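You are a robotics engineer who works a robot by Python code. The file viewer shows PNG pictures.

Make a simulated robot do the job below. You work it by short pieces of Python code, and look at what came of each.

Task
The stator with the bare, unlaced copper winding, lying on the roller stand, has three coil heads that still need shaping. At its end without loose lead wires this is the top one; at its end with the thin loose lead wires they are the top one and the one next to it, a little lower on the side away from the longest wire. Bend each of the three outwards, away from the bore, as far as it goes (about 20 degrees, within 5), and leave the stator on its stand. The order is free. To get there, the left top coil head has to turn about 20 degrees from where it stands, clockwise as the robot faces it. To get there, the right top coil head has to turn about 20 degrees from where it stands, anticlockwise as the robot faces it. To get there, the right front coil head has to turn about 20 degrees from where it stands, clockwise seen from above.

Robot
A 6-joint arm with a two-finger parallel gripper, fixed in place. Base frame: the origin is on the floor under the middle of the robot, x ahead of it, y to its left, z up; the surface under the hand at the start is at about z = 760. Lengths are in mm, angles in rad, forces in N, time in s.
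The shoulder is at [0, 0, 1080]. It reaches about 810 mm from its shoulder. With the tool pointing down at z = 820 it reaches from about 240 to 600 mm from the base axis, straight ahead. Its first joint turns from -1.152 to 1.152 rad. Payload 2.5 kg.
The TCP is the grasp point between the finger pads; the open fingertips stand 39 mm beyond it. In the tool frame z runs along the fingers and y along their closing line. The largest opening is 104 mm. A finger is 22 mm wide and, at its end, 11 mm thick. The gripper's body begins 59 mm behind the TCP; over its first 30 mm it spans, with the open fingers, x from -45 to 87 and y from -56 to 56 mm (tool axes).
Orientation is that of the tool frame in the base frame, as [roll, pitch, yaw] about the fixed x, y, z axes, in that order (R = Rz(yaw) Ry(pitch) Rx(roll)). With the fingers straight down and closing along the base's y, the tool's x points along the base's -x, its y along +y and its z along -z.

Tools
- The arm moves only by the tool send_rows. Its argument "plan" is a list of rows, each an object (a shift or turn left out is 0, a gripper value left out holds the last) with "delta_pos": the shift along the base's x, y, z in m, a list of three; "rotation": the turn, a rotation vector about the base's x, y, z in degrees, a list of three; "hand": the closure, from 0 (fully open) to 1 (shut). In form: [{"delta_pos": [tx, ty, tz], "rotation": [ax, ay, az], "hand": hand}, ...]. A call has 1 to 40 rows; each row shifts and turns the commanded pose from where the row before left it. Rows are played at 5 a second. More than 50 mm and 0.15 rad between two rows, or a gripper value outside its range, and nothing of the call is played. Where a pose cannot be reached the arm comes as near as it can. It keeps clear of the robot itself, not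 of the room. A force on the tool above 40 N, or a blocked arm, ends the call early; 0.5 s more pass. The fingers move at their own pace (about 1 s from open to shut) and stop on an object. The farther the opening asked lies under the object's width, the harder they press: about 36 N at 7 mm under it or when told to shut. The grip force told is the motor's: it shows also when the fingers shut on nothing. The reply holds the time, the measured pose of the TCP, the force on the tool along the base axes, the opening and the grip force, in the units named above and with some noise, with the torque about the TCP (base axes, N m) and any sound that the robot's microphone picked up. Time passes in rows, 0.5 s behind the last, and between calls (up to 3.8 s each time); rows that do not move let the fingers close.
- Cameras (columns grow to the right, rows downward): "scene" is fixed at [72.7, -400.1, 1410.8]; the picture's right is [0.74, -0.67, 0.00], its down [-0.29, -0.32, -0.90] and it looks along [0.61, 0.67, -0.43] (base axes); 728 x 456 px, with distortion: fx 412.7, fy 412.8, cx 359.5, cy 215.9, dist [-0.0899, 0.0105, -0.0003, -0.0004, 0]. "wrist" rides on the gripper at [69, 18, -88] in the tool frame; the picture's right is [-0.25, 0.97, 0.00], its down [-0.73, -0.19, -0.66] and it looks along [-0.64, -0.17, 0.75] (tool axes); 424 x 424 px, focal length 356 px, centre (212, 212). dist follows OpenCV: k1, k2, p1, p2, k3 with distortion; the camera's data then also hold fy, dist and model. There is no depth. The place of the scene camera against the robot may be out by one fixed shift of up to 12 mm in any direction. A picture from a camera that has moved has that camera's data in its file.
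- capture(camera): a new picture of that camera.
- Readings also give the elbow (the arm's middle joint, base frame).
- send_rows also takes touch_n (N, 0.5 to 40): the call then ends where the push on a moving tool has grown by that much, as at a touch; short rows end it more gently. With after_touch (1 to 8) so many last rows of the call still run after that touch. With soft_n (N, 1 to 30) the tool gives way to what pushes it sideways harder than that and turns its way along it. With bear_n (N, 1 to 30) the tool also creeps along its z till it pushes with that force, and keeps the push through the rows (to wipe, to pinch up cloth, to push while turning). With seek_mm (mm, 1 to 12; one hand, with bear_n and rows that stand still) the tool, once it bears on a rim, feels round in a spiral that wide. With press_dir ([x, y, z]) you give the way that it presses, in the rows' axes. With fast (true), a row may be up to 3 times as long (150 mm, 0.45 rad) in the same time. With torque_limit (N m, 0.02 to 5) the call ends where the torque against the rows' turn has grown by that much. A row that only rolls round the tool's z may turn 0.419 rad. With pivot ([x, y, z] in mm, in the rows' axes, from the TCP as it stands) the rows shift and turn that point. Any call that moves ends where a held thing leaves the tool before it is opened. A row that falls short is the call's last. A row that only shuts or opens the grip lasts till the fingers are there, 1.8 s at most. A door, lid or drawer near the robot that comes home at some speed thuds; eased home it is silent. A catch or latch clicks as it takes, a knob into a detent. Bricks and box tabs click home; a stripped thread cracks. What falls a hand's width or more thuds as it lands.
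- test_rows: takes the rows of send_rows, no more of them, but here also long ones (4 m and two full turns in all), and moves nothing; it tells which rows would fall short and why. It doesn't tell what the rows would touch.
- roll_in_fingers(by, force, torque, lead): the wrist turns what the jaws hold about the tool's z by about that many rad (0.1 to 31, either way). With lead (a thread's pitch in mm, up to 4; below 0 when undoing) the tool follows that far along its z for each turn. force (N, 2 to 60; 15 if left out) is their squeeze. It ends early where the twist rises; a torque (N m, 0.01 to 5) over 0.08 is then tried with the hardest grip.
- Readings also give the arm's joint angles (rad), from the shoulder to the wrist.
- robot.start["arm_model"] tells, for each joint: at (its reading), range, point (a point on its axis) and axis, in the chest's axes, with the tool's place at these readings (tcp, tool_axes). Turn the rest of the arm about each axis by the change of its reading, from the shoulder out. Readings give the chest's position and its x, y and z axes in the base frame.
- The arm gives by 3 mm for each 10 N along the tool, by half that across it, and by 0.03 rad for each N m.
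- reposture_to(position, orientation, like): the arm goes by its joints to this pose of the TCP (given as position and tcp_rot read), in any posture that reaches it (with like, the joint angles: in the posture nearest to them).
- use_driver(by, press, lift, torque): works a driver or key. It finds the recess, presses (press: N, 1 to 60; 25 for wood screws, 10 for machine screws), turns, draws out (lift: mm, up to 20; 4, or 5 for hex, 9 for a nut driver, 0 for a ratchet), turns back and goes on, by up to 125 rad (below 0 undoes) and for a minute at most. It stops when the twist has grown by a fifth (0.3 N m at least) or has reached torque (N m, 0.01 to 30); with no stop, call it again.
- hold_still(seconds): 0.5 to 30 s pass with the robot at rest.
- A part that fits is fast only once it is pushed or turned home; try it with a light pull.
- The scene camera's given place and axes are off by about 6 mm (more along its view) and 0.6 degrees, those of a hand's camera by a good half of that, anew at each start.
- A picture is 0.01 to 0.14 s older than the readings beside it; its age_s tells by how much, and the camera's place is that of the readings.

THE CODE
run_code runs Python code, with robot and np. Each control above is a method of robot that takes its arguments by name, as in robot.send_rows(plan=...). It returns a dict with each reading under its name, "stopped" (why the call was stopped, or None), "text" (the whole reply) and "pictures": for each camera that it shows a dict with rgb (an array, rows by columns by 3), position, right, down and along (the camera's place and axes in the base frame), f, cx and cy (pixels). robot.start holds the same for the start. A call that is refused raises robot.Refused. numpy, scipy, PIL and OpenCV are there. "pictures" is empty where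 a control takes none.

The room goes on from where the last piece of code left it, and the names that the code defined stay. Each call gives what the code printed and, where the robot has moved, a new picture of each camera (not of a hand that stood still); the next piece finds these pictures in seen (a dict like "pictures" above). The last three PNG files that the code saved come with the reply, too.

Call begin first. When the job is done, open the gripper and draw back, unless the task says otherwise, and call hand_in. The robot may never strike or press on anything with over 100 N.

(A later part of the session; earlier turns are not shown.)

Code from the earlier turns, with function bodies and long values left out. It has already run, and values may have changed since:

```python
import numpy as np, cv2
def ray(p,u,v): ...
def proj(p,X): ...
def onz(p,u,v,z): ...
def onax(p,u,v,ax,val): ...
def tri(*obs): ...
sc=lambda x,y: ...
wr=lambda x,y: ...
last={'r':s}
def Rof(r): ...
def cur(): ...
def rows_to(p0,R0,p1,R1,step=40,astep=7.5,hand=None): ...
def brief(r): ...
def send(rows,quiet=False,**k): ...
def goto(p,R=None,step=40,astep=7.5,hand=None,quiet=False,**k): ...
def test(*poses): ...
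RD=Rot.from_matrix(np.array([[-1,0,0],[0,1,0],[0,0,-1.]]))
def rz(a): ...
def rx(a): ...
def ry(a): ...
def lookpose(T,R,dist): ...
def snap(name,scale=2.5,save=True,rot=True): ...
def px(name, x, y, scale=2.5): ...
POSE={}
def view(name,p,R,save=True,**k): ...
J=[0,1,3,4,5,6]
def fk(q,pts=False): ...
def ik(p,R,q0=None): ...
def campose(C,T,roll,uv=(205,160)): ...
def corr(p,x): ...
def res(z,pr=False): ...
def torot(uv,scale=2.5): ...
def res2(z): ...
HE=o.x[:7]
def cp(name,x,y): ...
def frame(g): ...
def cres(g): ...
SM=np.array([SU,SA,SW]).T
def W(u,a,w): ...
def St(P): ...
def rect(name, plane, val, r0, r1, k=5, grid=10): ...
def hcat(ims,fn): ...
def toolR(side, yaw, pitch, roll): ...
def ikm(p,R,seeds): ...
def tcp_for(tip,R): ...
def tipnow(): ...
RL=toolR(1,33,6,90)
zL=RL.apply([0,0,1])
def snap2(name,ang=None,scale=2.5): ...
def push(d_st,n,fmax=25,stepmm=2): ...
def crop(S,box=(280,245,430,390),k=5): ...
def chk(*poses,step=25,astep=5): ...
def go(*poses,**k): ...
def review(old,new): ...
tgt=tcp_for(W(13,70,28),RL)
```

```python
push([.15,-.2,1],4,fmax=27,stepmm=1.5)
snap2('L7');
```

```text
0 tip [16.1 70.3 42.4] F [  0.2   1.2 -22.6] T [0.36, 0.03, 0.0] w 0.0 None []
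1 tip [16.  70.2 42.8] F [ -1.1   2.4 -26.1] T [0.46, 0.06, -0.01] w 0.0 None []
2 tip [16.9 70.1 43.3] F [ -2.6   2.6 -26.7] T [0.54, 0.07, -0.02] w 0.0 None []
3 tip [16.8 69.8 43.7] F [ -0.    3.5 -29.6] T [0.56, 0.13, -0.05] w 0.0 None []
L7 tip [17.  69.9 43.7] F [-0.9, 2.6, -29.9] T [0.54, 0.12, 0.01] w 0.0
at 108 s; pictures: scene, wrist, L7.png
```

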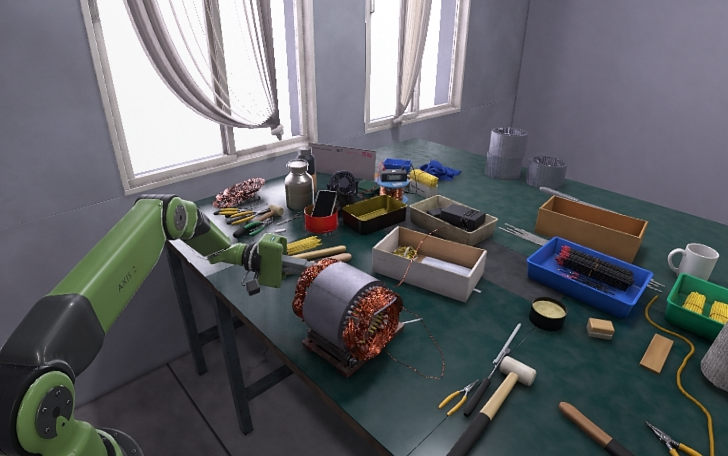

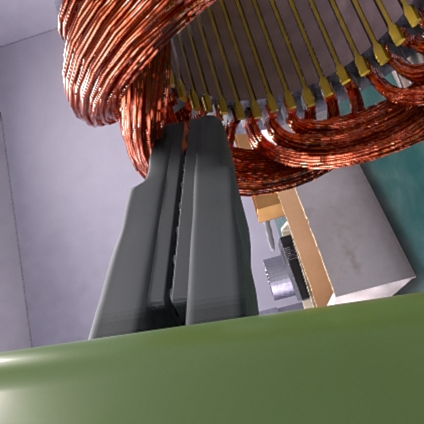

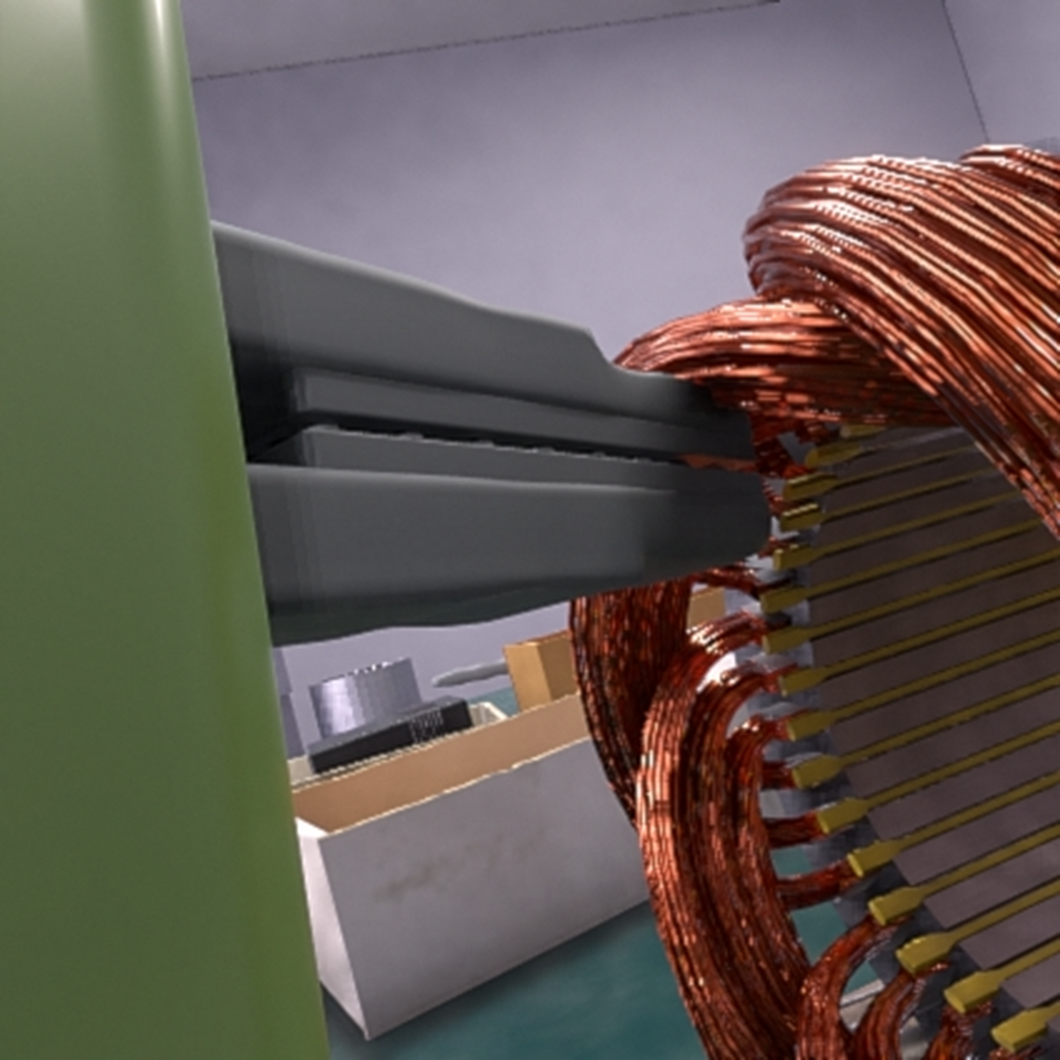

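```python
send([{'delta_pos':(SM@np.array([-.3,.3,-3])/1000).tolist()}]*6)
p,R=cur()
go((p-zL*70,RL),step=12)
seedsR=[[.4,1.3,0,.9,a,b,c] for a,b in((1.,1.6),(0,2),(-1.,-1.6),(-2.5,-1.8),(2.5,1.8)) for c in (-2.5,0,2.5)]
for yaw in (10,20,30):
  for pitch in (6,):
    for roll in (0,45,90,135,180,225,270,315):
        R=toolR(-1,yaw,pitch,roll);p=tcp_for(W(10,-75,28),R)-R.apply([0,0,50])
        print(yaw,pitch,roll,[q[J].round(2).tolist() for q in ikm(p,R,seedsR)])
```

```text
t 109.2 pos [503.7, 211.7, 902.1] rot [-1.673, 0.001, -2.486] F [0.2, -0.8, -0.6] T [0.01, 0.0, 0.02] w 0.0 ff 35.6 stop None
t 110.8 pos [460.3, 265.6, 909.7] rot [-1.675, 0.0, -2.486] F [0.3, -0.4, 0.4] T [0.0, -0.01, 0.03] w 0.0 ff 35.9 stop None
10 6 0 [[0.48, 1.57, 0.61, 0.42, 2.29, 0.07], [0.48, 1.57, 0.61, -1.05, -2.29, -1.4]]
10 6 45 [[0.48, 1.57, 0.61, 0.42, 2.29, -0.72], [0.48, 1.57, 0.61, -1.05, -2.29, -2.19]]
10 6 90 [[0.48, 1.57, 0.61, 0.42, 2.29, -1.5], [0.48, 1.57, 0.61, -1.05, -2.29, -2.97]]
10 6 135 [[0.48, 1.57, 0.61, 0.42, 2.29, -2.29], [0.48, 1.57, 0.61, -1.05, -2.29, 2.53]]
10 6 180 [[0.48, 1.57, 0.61, -1.05, -2.29, 1.74]]
10 6 225 [[0.48, 1.57, 0.61, 0.42, 2.29, 2.42], [0.48, 1.57, 0.61, -1.05, -2.29, 0.95]]
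10 6 270 [[0.48, 1.57, 0.61, 0.42, 2.29, 1.64], [0.48, 1.57, 0.61, -1.05, -2.29, 0.17]]
10 6 315 [[0.48, 1.57, 0.61, 0.42, 2.29, 0.85], [0.48, 1.57, 0.61, -1.05, -2.29, -0.62]]
20 6 0 [[0.5, 1.38, 1.09, 0.66, 2.0, -0.01], [0.5, 1.38, 1.09, -1.16, -2.0, -1.83]]
20 6 45 [[0.5, 1.38, 1.09, 0.66, 2.0, -0.8], [0.5, 1.38, 1.09, -1.16, -2.0, -2.61]]
20 6 90 [[0.5, 1.38, 1.09, 0.66, 2.0, -1.58], [0.5, 1.38, 1.09, -1.16, -2.0, 2.88]]
20 6 135 [[0.5, 1.38, 1.09, 0.66, 2.0, -2.37], [0.5, 1.38, 1.09, -1.16, -2.0, 2.1]]
20 6 180 [[0.5, 1.38, 1.09, -1.16, -2.0, 1.31]]
20 6 225 [[0.5, 1.38, 1.1, 0.66, 2.0, 2.34], [0.5, 1.38, 1.09, -1.16, -2.0, 0.53]]
20 6 270 [[0.5, 1.38, 1.1, 0.66, 2.0, 1.56], [0.5, 1.38, 1.09, -1.16, -2.0, -0.26]]
20 6 315 [[0.5, 1.38, 1.1, 0.66, 2.0, 0.77], [0.5, 1.38, 1.09, -1.16, -2.0, -1.04]]
30 6 0 [[0.52, 1.27, 1.41, 0.88, 1.83, -0.12], [0.52, 1.27, 1.41, -1.11, -1.83, -2.11]]
30 6 45 [[0.52, 1.27, 1.41, 0.88, 1.83, -0.9], [0.52, 1.27, 1.41, -1.11, -1.83, -2.89]]
30 6 90 [[0.52, 1.27, 1.41, 0.88, 1.83, -1.69], [0.52, 1.27, 1.41, -1.11, -1.83, 2.6]]
30 6 135 [[0.52, 1.27, 1.41, 0.88, 1.83, -2.47], [0.52, 1.27, 1.41, -1.11, -1.83, 1.82]]
30 6 180 [[0.52, 1.27, 1.41, -1.11, -1.83, 1.03]]
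30 6 225 [[0.52, 1.27, 1.41, 0.88, 1.83, 2.24], [0.52, 1.27, 1.41, -1.11, -1.83, 0.25]]
30 6 270 [[0.52, 1.27, 1.42, 0.88, 1.83, 1.45], [0.52, 1.27, 1.41, -1.11, -1.83, -0.54]]
30 6 315 [[0.52, 1.27, 1.41, 0.88, 1.83, 0.67], [0.52, 1.27, 1.41, -1.11, -1.83, -1.32]]
at 111 s; pictures: scene, wrist
```

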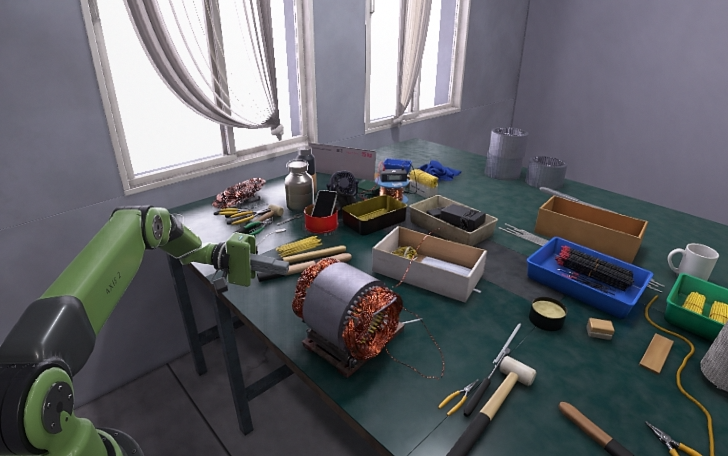

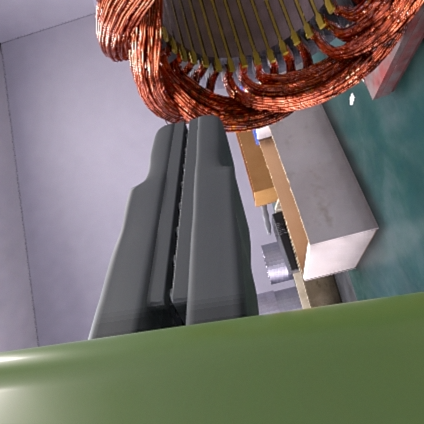

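```python
go(POSE['l3'],quiet=True,hand=0.0)
review('l2','l2c')
hcat([rect('l2','a',85,(-90,90),(-90,90),4),rect('l2c','a',85,(-90,90),(-90,90),4)],'a.png')
go(POSE['l1'],([470,270,1070],rz(-70)*RD),([450,100,1100],RD),([450,-80,1080],rz(75)*RD),quiet=True,step=35,astep=7)
review('r4','r4b');review('r3','r3b')
hcat([rect('r3','a',-85,(-90,90),(-90,90),4),rect('r3b','a',-85,(-90,90),(-90,90),4)],'b.png')
for yaw,pitch in ((4,2),(6,2),(8,2),(8,5)):
    R=toolR(-1,yaw,pitch,145)
    print(yaw,pitch,[ik(tcp_for(W(-18,-72,13),R)-R.apply([0,0,d]),R,[.48,1.5,0,.6,.4,2.3,-2.4]) for d in (0,50)])
```

```text
l2c [-0.5  0.4  0.3] 0.00284166047645402
r4b [0.8 0.8 0.1] 0.01214167379763015
r3b [-0.4  1.1  1.1] 0.007902424342001783
4 2 [(array([ 0.397,  1.598,  0.   ,  0.698,  0.396,  2.343, -2.605]), 0.0), (array([ 0.477,  1.815,  0.   ,  0.184,  0.214,  2.651, -2.557]), 0.2)]
6 2 [(array([ 0.403,  1.562,  0.   ,  0.789,  0.446,  2.279, -2.61 ]), 0.0), (array([ 0.485,  1.668,  0.   ,  0.521,  0.291,  2.481, -2.612]), 0.0)]
8 2 [(array([ 0.408,  1.531,  0.   ,  0.869,  0.494,  2.223, -2.617]), 0.0), (array([ 0.493,  1.608,  0.   ,  0.667,  0.349,  2.391, -2.624]), 0.0)]
8 5 [(array([ 0.407,  1.49 ,  0.   ,  0.914,  0.502,  2.156, -2.585]), 0.0), (array([ 0.492,  1.551,  0.   ,  0.737,  0.36 ,  2.314, -2.595]), 0.0)]
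at 131 s; pictures: scene, wrist, a.png, b.png
```

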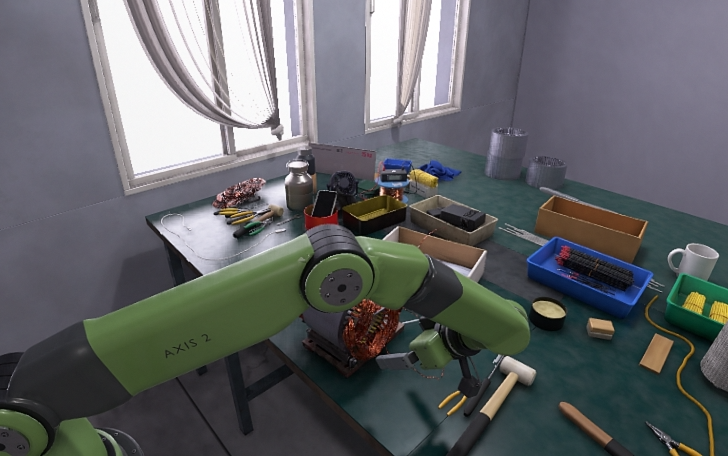

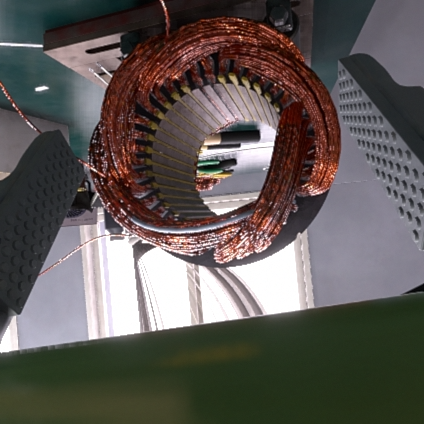

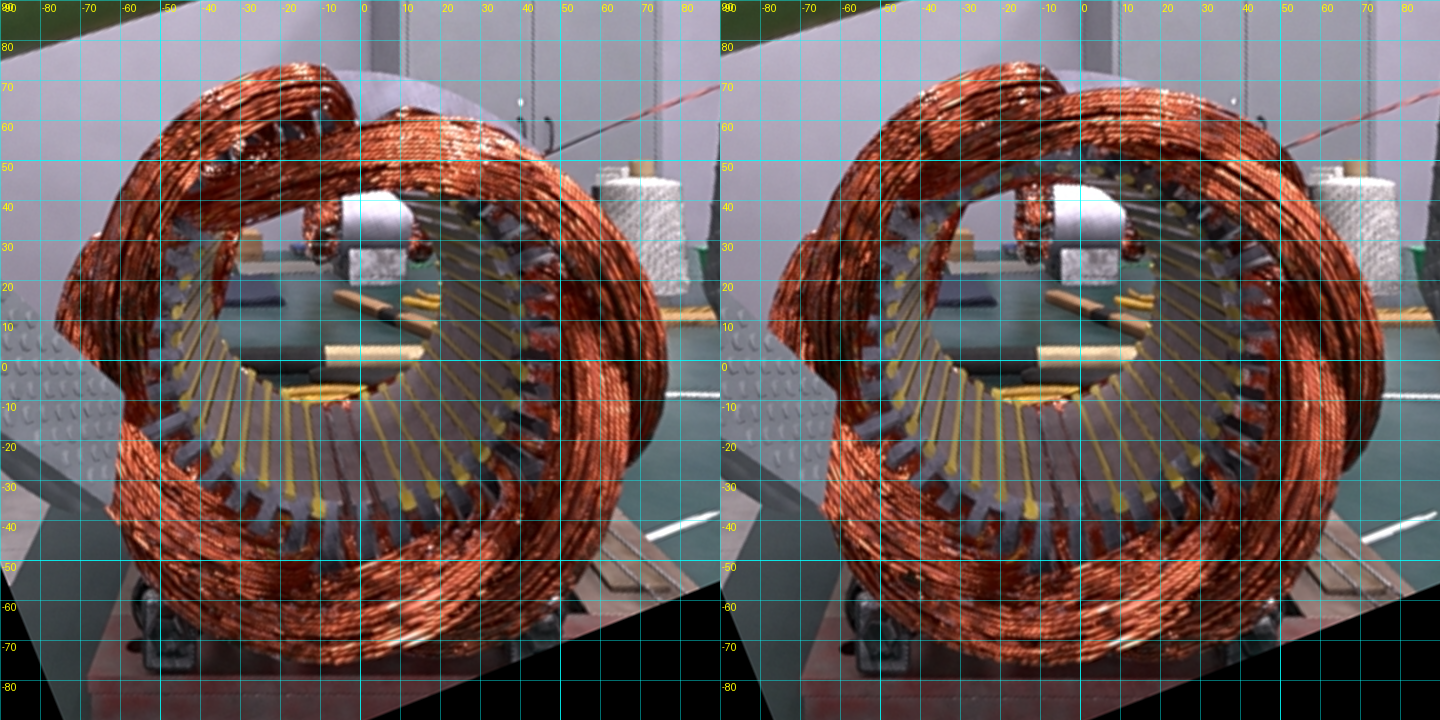

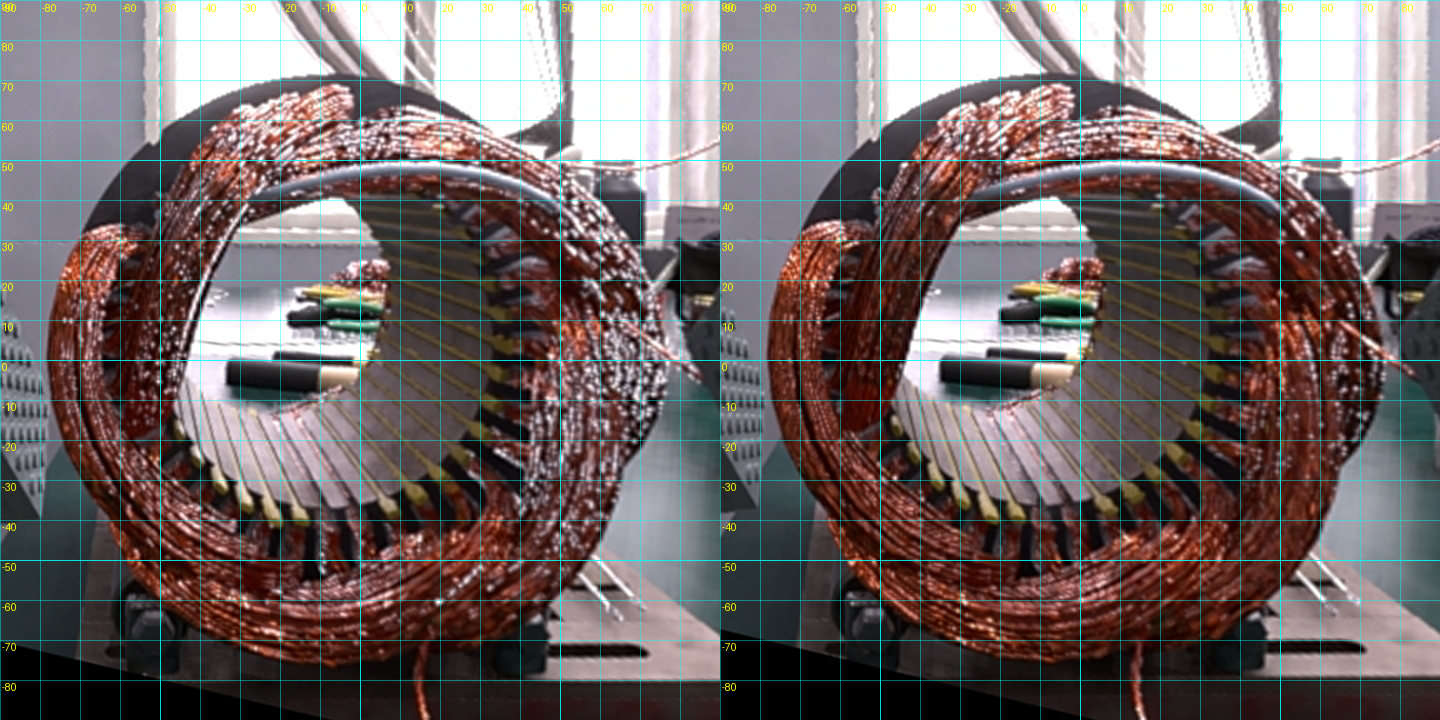

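```python
RF=toolR(-1,9,3,148);zF=RF.apply([0,0,1])
tgtF=tcp_for(W(-17,-72,2),RF)
send([{'hand':1.0}],quiet=True)
go((tgtF-zF*55+[0,0,10],toolR(-1,14,15,155)),(tgtF-zF*45,RF))
snap2('F0');print(last['r']['joint angles'])
```

```text
t 134.2 pos [498.2, -61.8, 878.7] rot [2.125, 1.07, -2.81] F [0.0, -0.1, 0.0] T [0.04, 0.01, 0.04] w 0.0 ff 34.0 stop None
t 135.3 pos [499.5, -46.9, 871.2] rot [1.676, 1.017, -3.124] F [-0.5, -0.1, -0.8] T [-0.03, 0.0, 0.01] w 0.0 ff 34.1 stop None
F0 tip [ -24.4 -114.2    4.9] F [-0.1, 0.9, -0.2] T [-0.04, -0.02, -0.01] w 0.0
[0.485, 1.602, 0.0, 0.702, 0.393, 2.318, -2.662]
at 136 s; pictures: scene, wrist, F0.png
```

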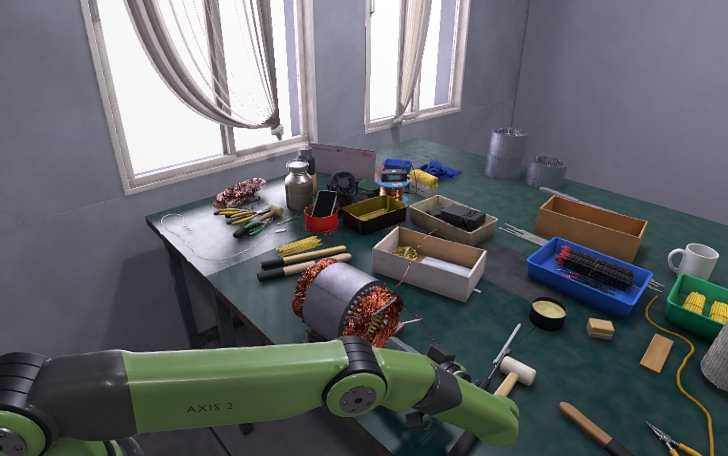

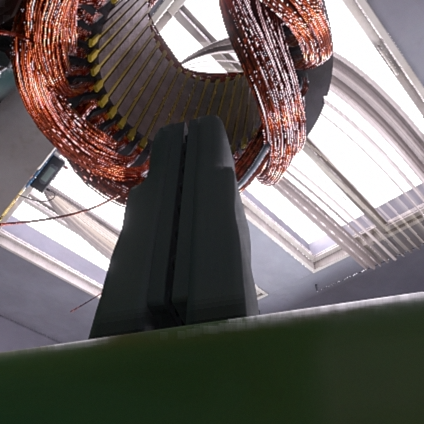

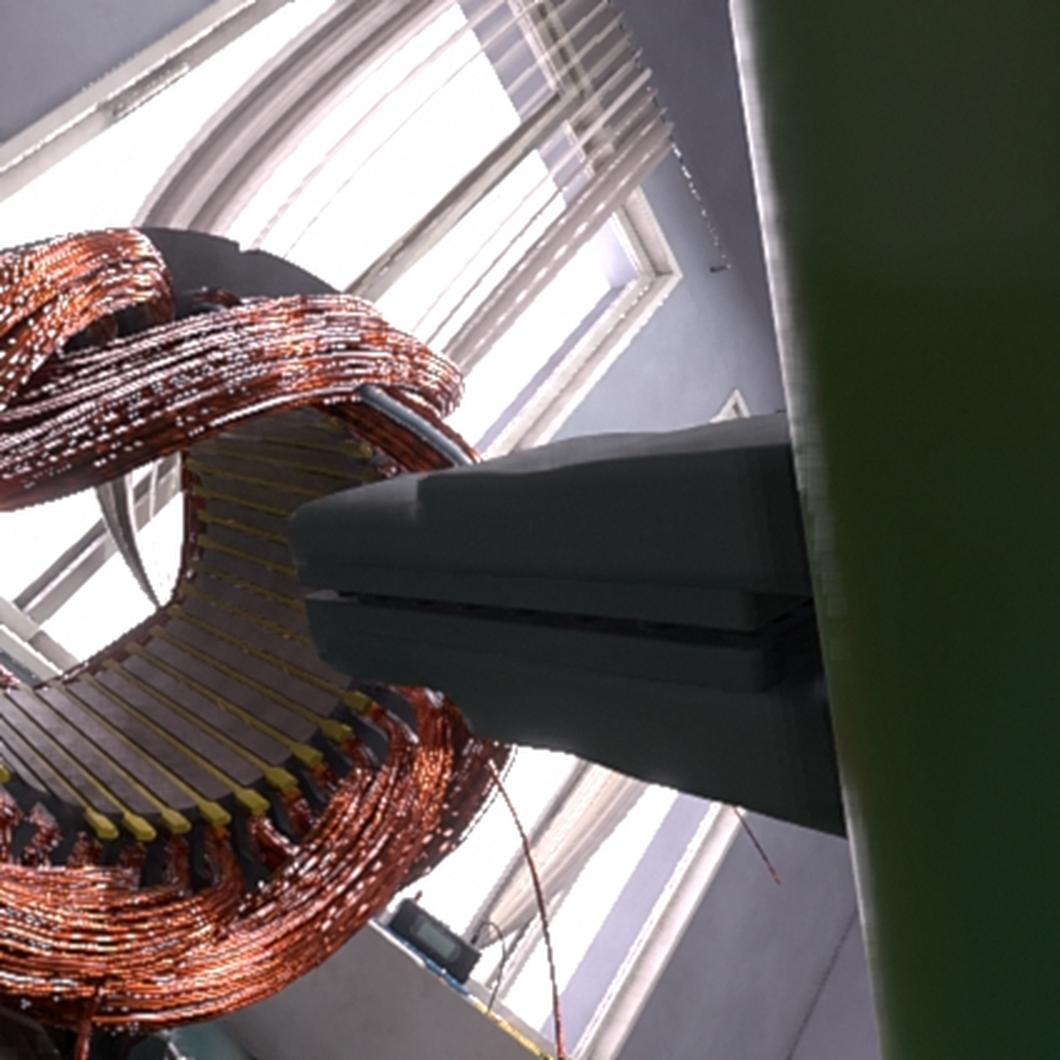

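```python
tgtF=tcp_for(W(-17,-71,4),RF)
goto(tgtF,RF,step=5,touch_n=4)
snap2('F1')
DF=[-.85,0,.53]
push(DF,12,fmax=12)
snap2('F2');
```

```text
t 138.0 pos [503.3, -4.3, 870.2] rot [1.671, 1.01, -3.134] F [-0.5, 0.1, 0.1] T [-0.01, 0.02, -0.02] w 0.0 ff 33.5 stop None
F1 tip [-16.8 -72.    4. ] F [-0.1, 0.5, -0.4] T [0.0, -0.03, -0.01] w 0.0
0 tip [-18.2 -73.4   4. ] F [0.2 0.5 0.4] T [-0.02, -0.03, -0.05] w 0.0 None []
1 tip [-18.9 -72.8   7. ] F [ 0.2  1.  -0.3] T [-0.01, 0.01, 0.01] w 0.0 None []
2 tip [-22.6 -73.6   7.3] F [-0.2  0.   0.1] T [0.0, 0.02, 0.01] w 0.0 None []
3 tip [-22.  -74.4   7.1] F [ 0.2 -0.4 -0.1] T [0.05, -0.01, 0.03] w 0.0 None []
4 tip [-25.3 -72.6   9.4] F [0.2 0.7 0.1] T [0.0, 0.01, -0.03] w 0.0 None []
5 tip [-26.4 -72.1   9.5] F [0.  0.  0.3] T [0.02, 0.0, -0.01] w 0.0 None []
6 tip [-26.8 -72.4  10.9] F [ 2.8 -1.2 -1.6] T [-0.01, -0.06, -0.02] w 0.0 None []
7 tip [-29.8 -73.4  11.3] F [ 5.3 -1.1 -2.9] T [-0.05, -0.02, -0.11] w 0.0 None []
8 tip [-29.2 -74.3  12.1] F [ 6.5 -3.5 -5.2] T [-0.09, 0.0, -0.15] w 0.0 None []
9 tip [-30.8 -75.   13.4] F [ 7.9 -3.2 -6.8] T [-0.13, 0.04, -0.18] w 0.0 None []
10 tip [-32.9 -76.3  13.8] F [ 8.  -4.5 -5.6] T [-0.09, 0.07, -0.18] w 0.0 None []
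11 tip [-34.  -76.4  14.9] F [ 9.6 -6.6 -7.1] T [-0.09, 0.1, -0.21] w 0.0 None []
F2 tip [-34.  -76.4  14.9] F [9.8, -6.1, -5.7] T [-0.06, 0.1, -0.2] w 0.0
at 152 s; pictures: scene, wrist, F1.png, F2.png
```

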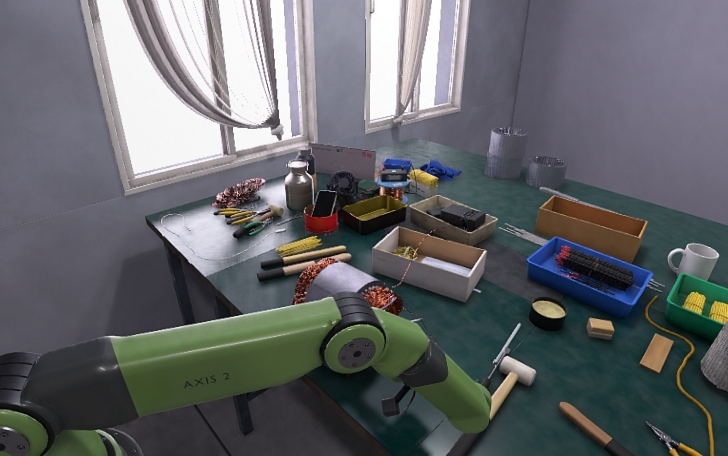

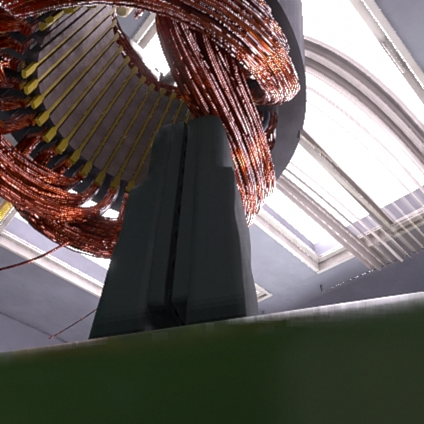

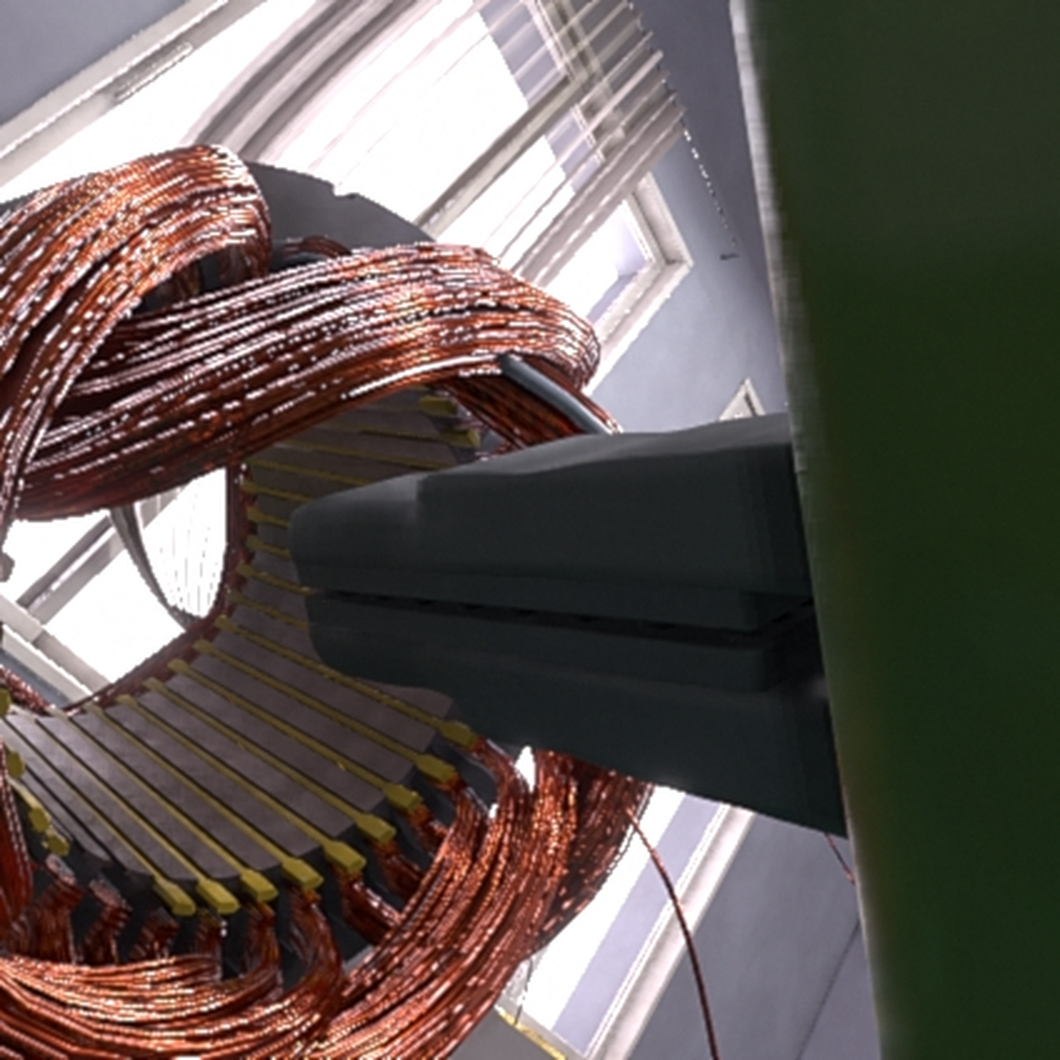

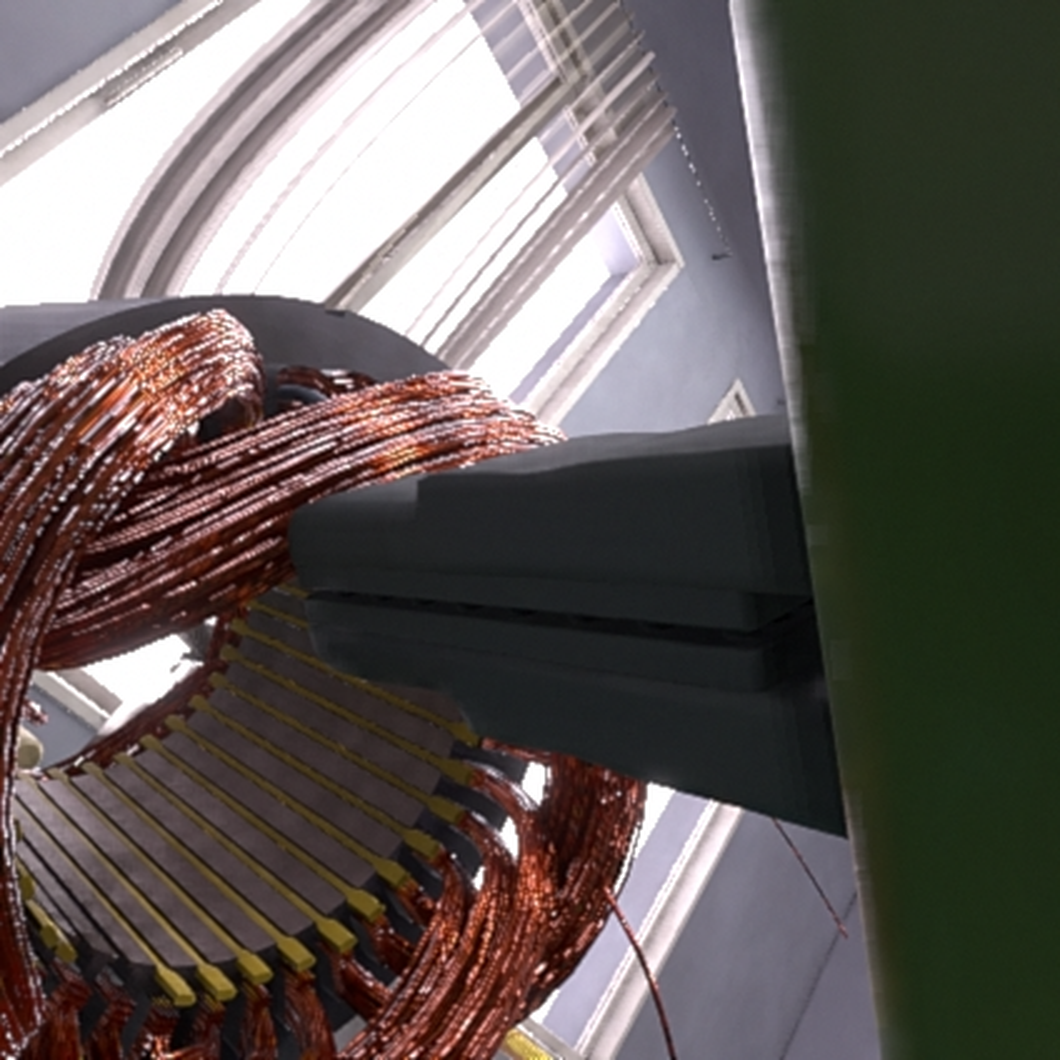

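```python
push([-.85,.55,.53],6,fmax=24)
snap2('F3');
```

```text
0 tip [-34.7 -76.3  16.9] F [12.5 -6.9 -5.9] T [-0.06, 0.12, -0.29] w 0.0 None []
1 tip [-39.5 -74.5  17.7] F [ 2.5 -7.8 -3.2] T [0.05, 0.05, -0.07] w 0.0 None []
2 tip [-40.2 -74.3  18.2] F [ 1.6 -7.5 -4. ] T [0.03, 0.02, -0.08] w 0.0 None []
3 tip [-40.8 -76.   18.7] F [  6.5 -10.9  -5.8] T [-0.01, 0.1, -0.18] w 0.0 None []
4 tip [-41.6 -75.7  20.2] F [  8.2 -11.7  -8. ] T [-0.03, 0.09, -0.23] w 0.0 None []
5 tip [-44.1 -75.2  20.9] F [  7.8 -13.4  -8.8] T [-0.09, 0.1, -0.2] w 0.0 None []
F3 tip [-44.1 -75.1  20.9] F [8.2, -13.3, -8.1] T [-0.07, 0.12, -0.24] w 0.0
at 159 s; pictures: scene, wrist, F3.png
```

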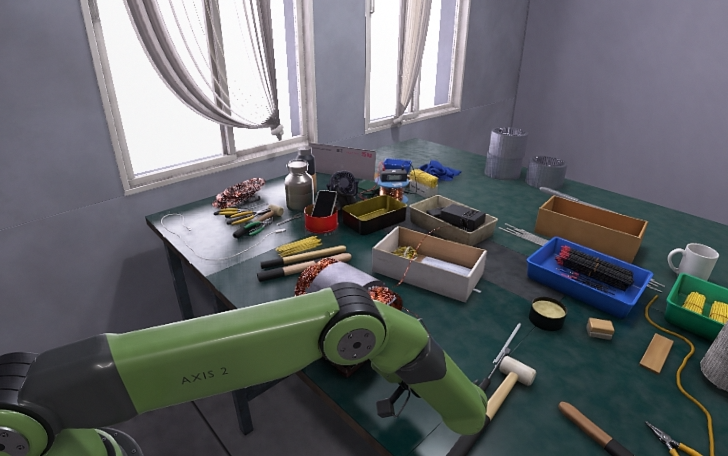

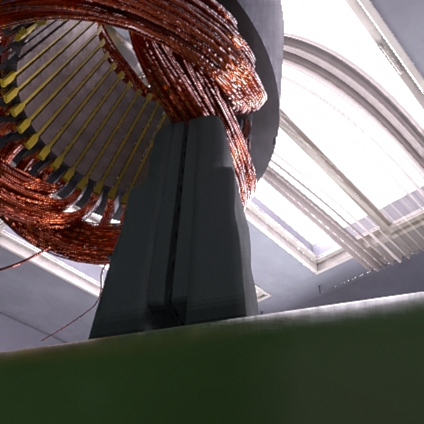

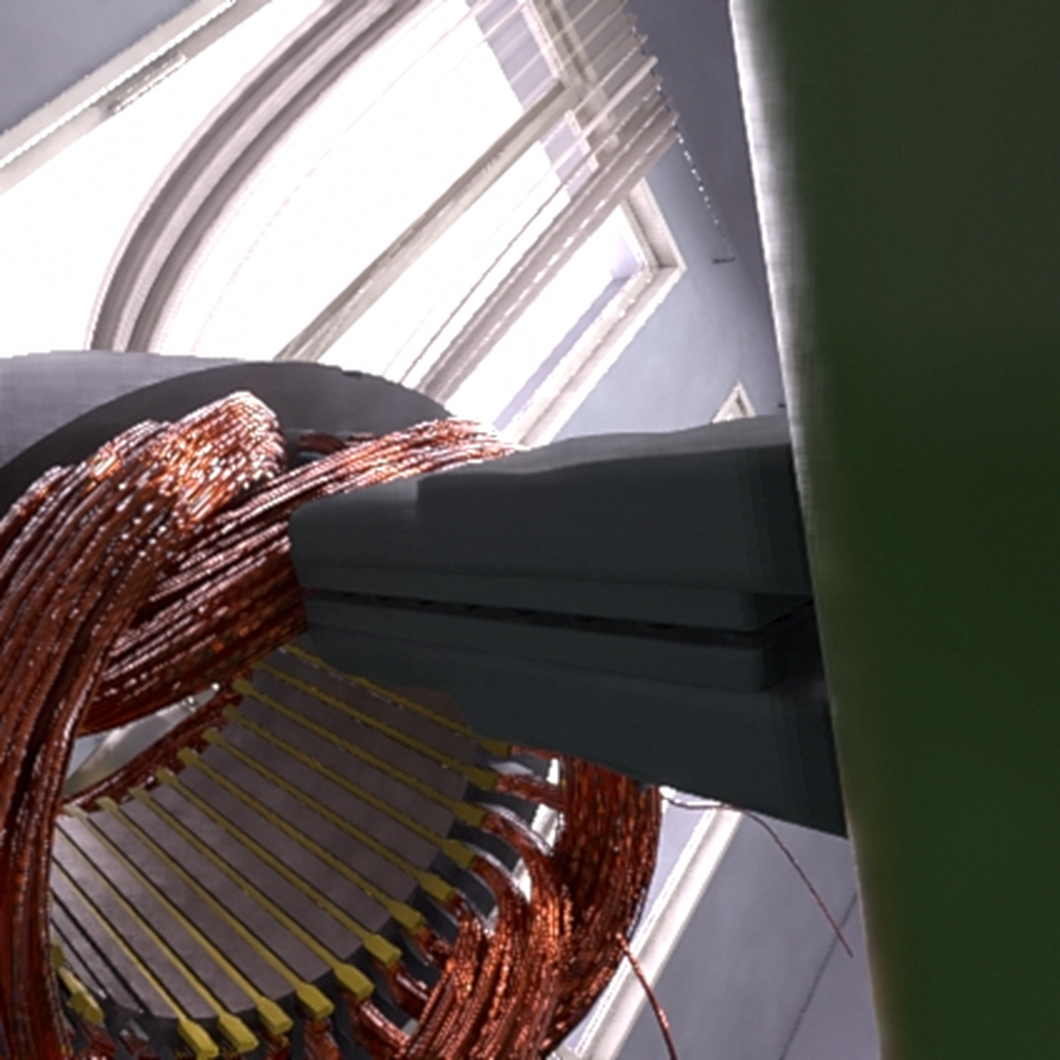

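```python
send([{'delta_pos':(SM@np.array([1.5,-2.5,-1])/1000).tolist()}]*6)
go((tgtF-zF*45,RF),(tgtF-zF*55+[0,0,10],toolR(-1,14,15,155)),POSE['r3'],quiet=True)
p,R=cur()
print(proj(corr(robot.capture(camera='wrist')['pictures']['wrist'],HE),[p+R.apply([11,0,z]) for z in (39,35,30,25)]))
send([{'hand':0.0}],quiet=True)
review('r3','r3c')
hcat([rect('r3b','a',-85,(-90,90),(-90,90),4),rect('r3c','a',-85,(-90,90),(-90,90),4)],'b.png')
```

```text
t 160.8 pos [483.9, -16.0, 882.2] rot [1.67, 1.004, -3.137] F [-0.8, 0.0, -0.2] T [-0.04, 0.02, 0.0] w 0.0 ff 33.7 stop None
[[190.7877171   99.40119968]
 [190.339155   104.01731653]
 [189.74831234 110.09763126]
 [189.12109431 116.55228212]]
r3c [-1.4  0.1 -0.9] 0.003922349648666087
at 167 s; pictures: scene, wrist, b.png
```

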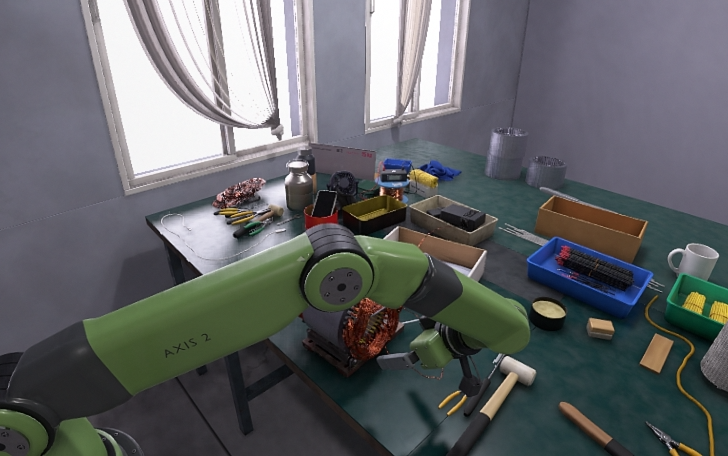

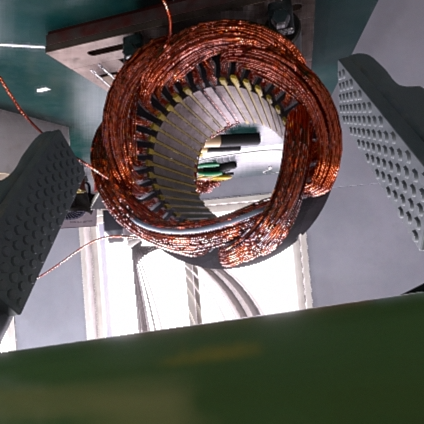

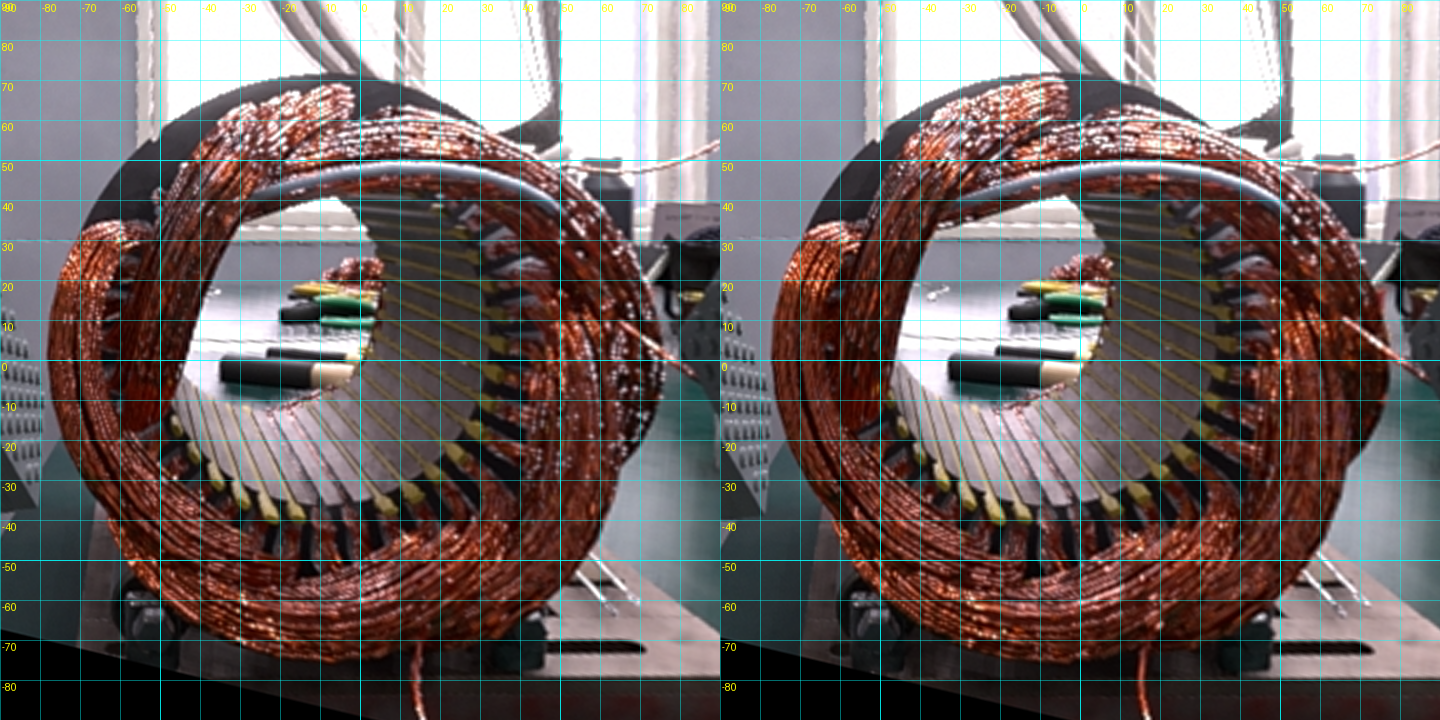

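```python
TIP=23
def tcp_for(tip,R): return np.array(tip)-R.apply([0,0,TIP])
def tipnow():
    p,R=cur();return p+R.apply([0,0,TIP])
send([{'hand':1.0}],quiet=True)
tgtF=tcp_for(W(-20,-73,7),RF)
go((tgtF-zF*70+[0,0,10],toolR(-1,14,15,155)),(tgtF-zF*55,RF),quiet=True)
goto(tgtF,RF,step=5,touch_n=4)
snap2('F4')
push([-.85,.15,.53],12,fmax=12)
snap2('F5');
```

```text
t 174.0 pos [502.5, 10.8, 872.4] rot [1.67, 1.01, -3.132] F [0.4, -0.1, -0.4] T [-0.02, -0.02, 0.0] w 0.0 ff 33.9 stop None
F4 tip [-19.  -72.7   7.2] F [0.0, 0.1, 0.2] T [0.03, -0.04, 0.01] w 0.0
0 tip [-19.2 -71.3   8.4] F [0.  0.5 0.2] T [-0.02, 0.02, 0.02] w 0.0 None []
1 tip [-21.5 -71.5  10.6] F [ 0.5 -0.6  0.3] T [-0.01, 0.0, -0.01] w 0.0 None []
2 tip [-24.9 -72.5   9.9] F [ 0.4 -0.1 -0.1] T [-0.04, -0.02, 0.0] w 0.0 None []
3 tip [-28.1 -71.4  10.4] F [ 0.6 -0.7 -0.5] T [-0.02, -0.03, 0.03] w 0.0 None []
4 tip [-28.6 -72.3  11.1] F [-0.  -0.3  0.2] T [0.01, 0.0, -0.01] w 0.0 None []
5 tip [-29.2 -70.4  12.7] F [ 5.4 -3.1 -5.5] T [-0.03, -0.1, -0.03] w 0.0 None []
6 tip [-28.5 -70.3  14.4] F [11.6 -3.7 -4.2] T [-0.08, -0.11, -0.06] w 0.0 None []
F5 tip [-28.6 -70.3  14.5] F [11.6, -2.9, -4.3] T [-0.05, -0.11, -0.09] w 0.0
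at 183 s; pictures: scene, wrist, F4.png, F5.png
```

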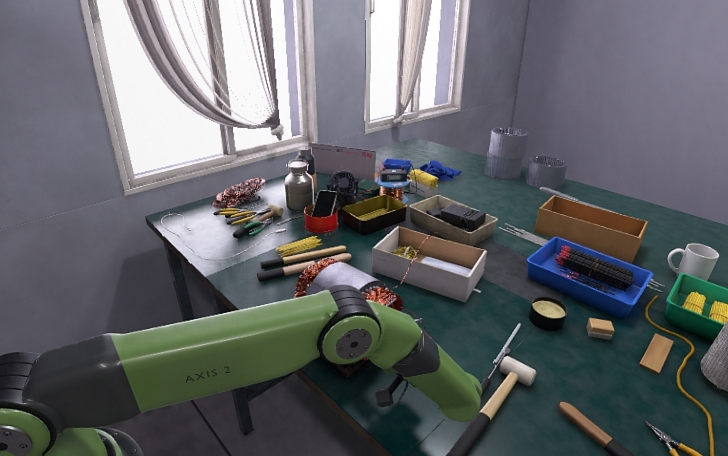

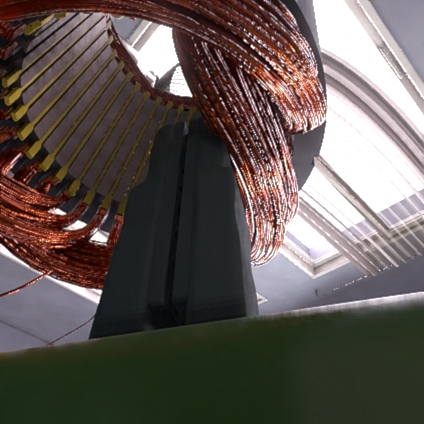

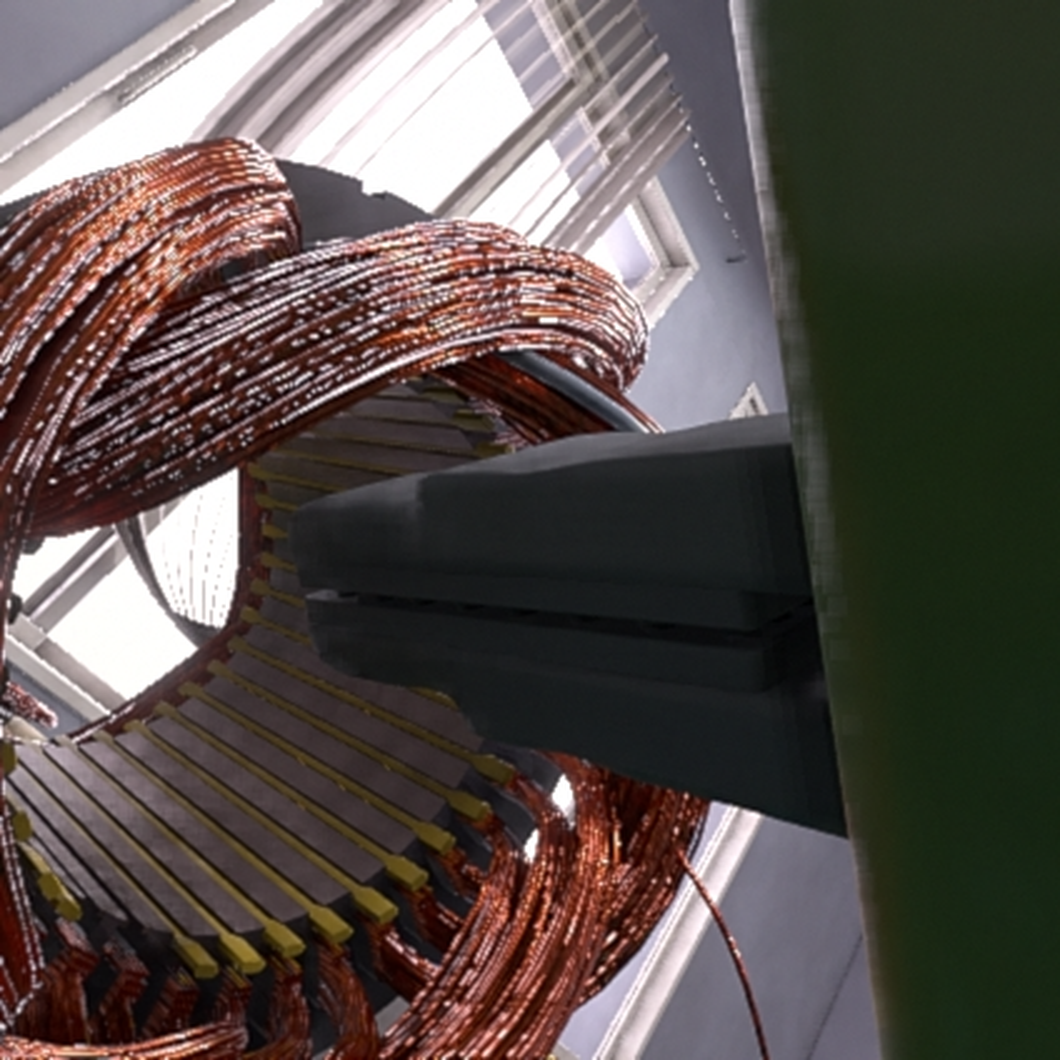

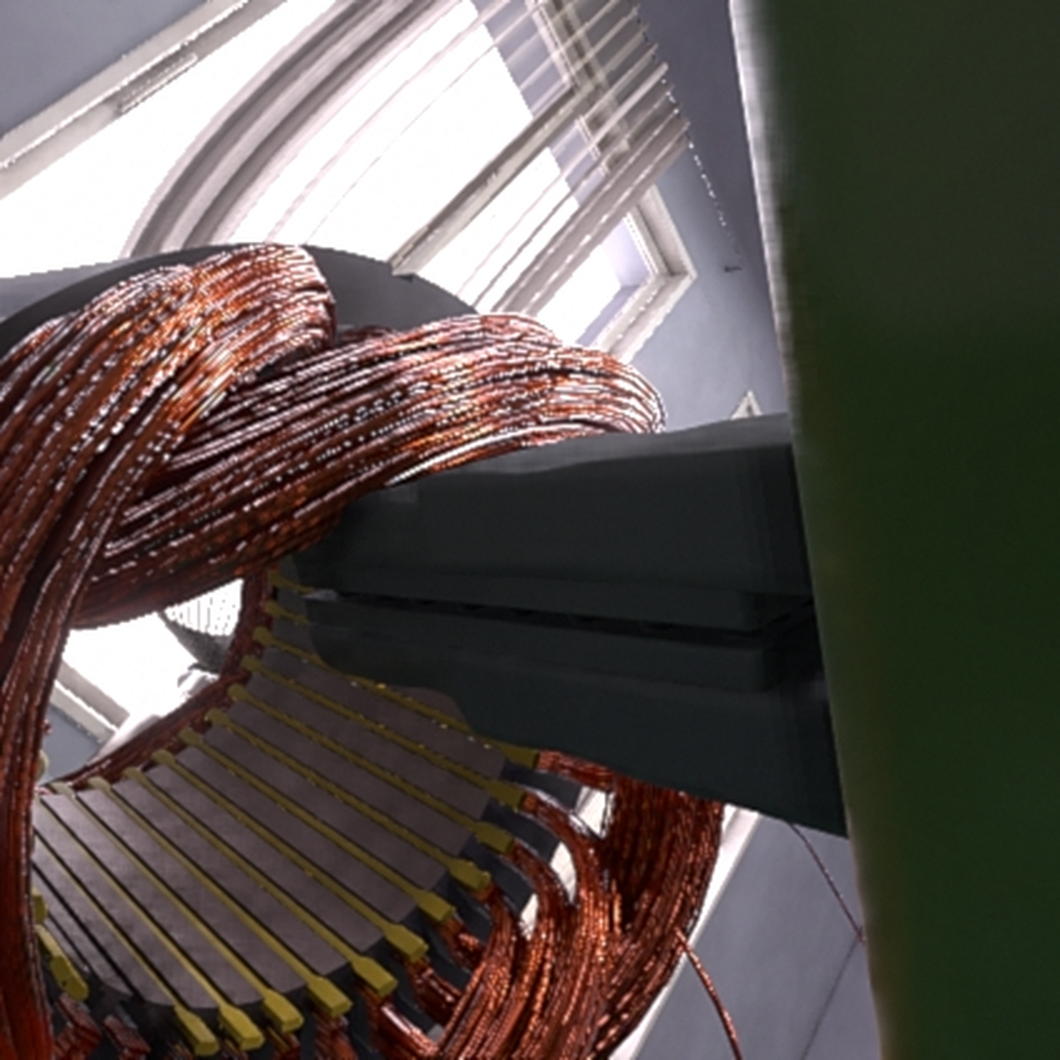

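```python
push([-.85,.2,.53],8,fmax=25)
snap2('F6');
```

```text
0 tip [-29.1 -70.2  14.7] F [14.3 -6.  -6.4] T [-0.05, -0.14, -0.07] w 0.0 None []
1 tip [-29.9 -71.1  16.1] F [16.  -3.3 -9. ] T [-0.13, -0.15, -0.06] w 0.0 None []
2 tip [-31.8 -70.6  16.2] F [16.2 -3.4 -9.5] T [-0.15, -0.16, -0.09] w 0.0 None []
3 tip [-33.8 -70.2  18.3] F [16.7 -3.4 -7.8] T [-0.11, -0.13, -0.09] w 0.0 None []
4 tip [-34.6 -69.5  19.1] F [15.1 -4.6 -9.3] T [-0.1, -0.15, -0.09] w 0.0 None []
5 tip [-34.3 -70.2  20. ] F [18.7 -1.5 -7.1] T [-0.1, -0.13, -0.18] w 0.0 None []
6 tip [-36.8 -68.3  19.4] F [25.6 -1.5 -9.1] T [-0.13, -0.2, -0.24] w 0.0 None []
F6 tip [-36.9 -68.2  19.4] F [24.9, 0.5, -8.2] T [-0.11, -0.17, -0.24] w 0.0
at 191 s; pictures: scene, wrist, F6.png
```

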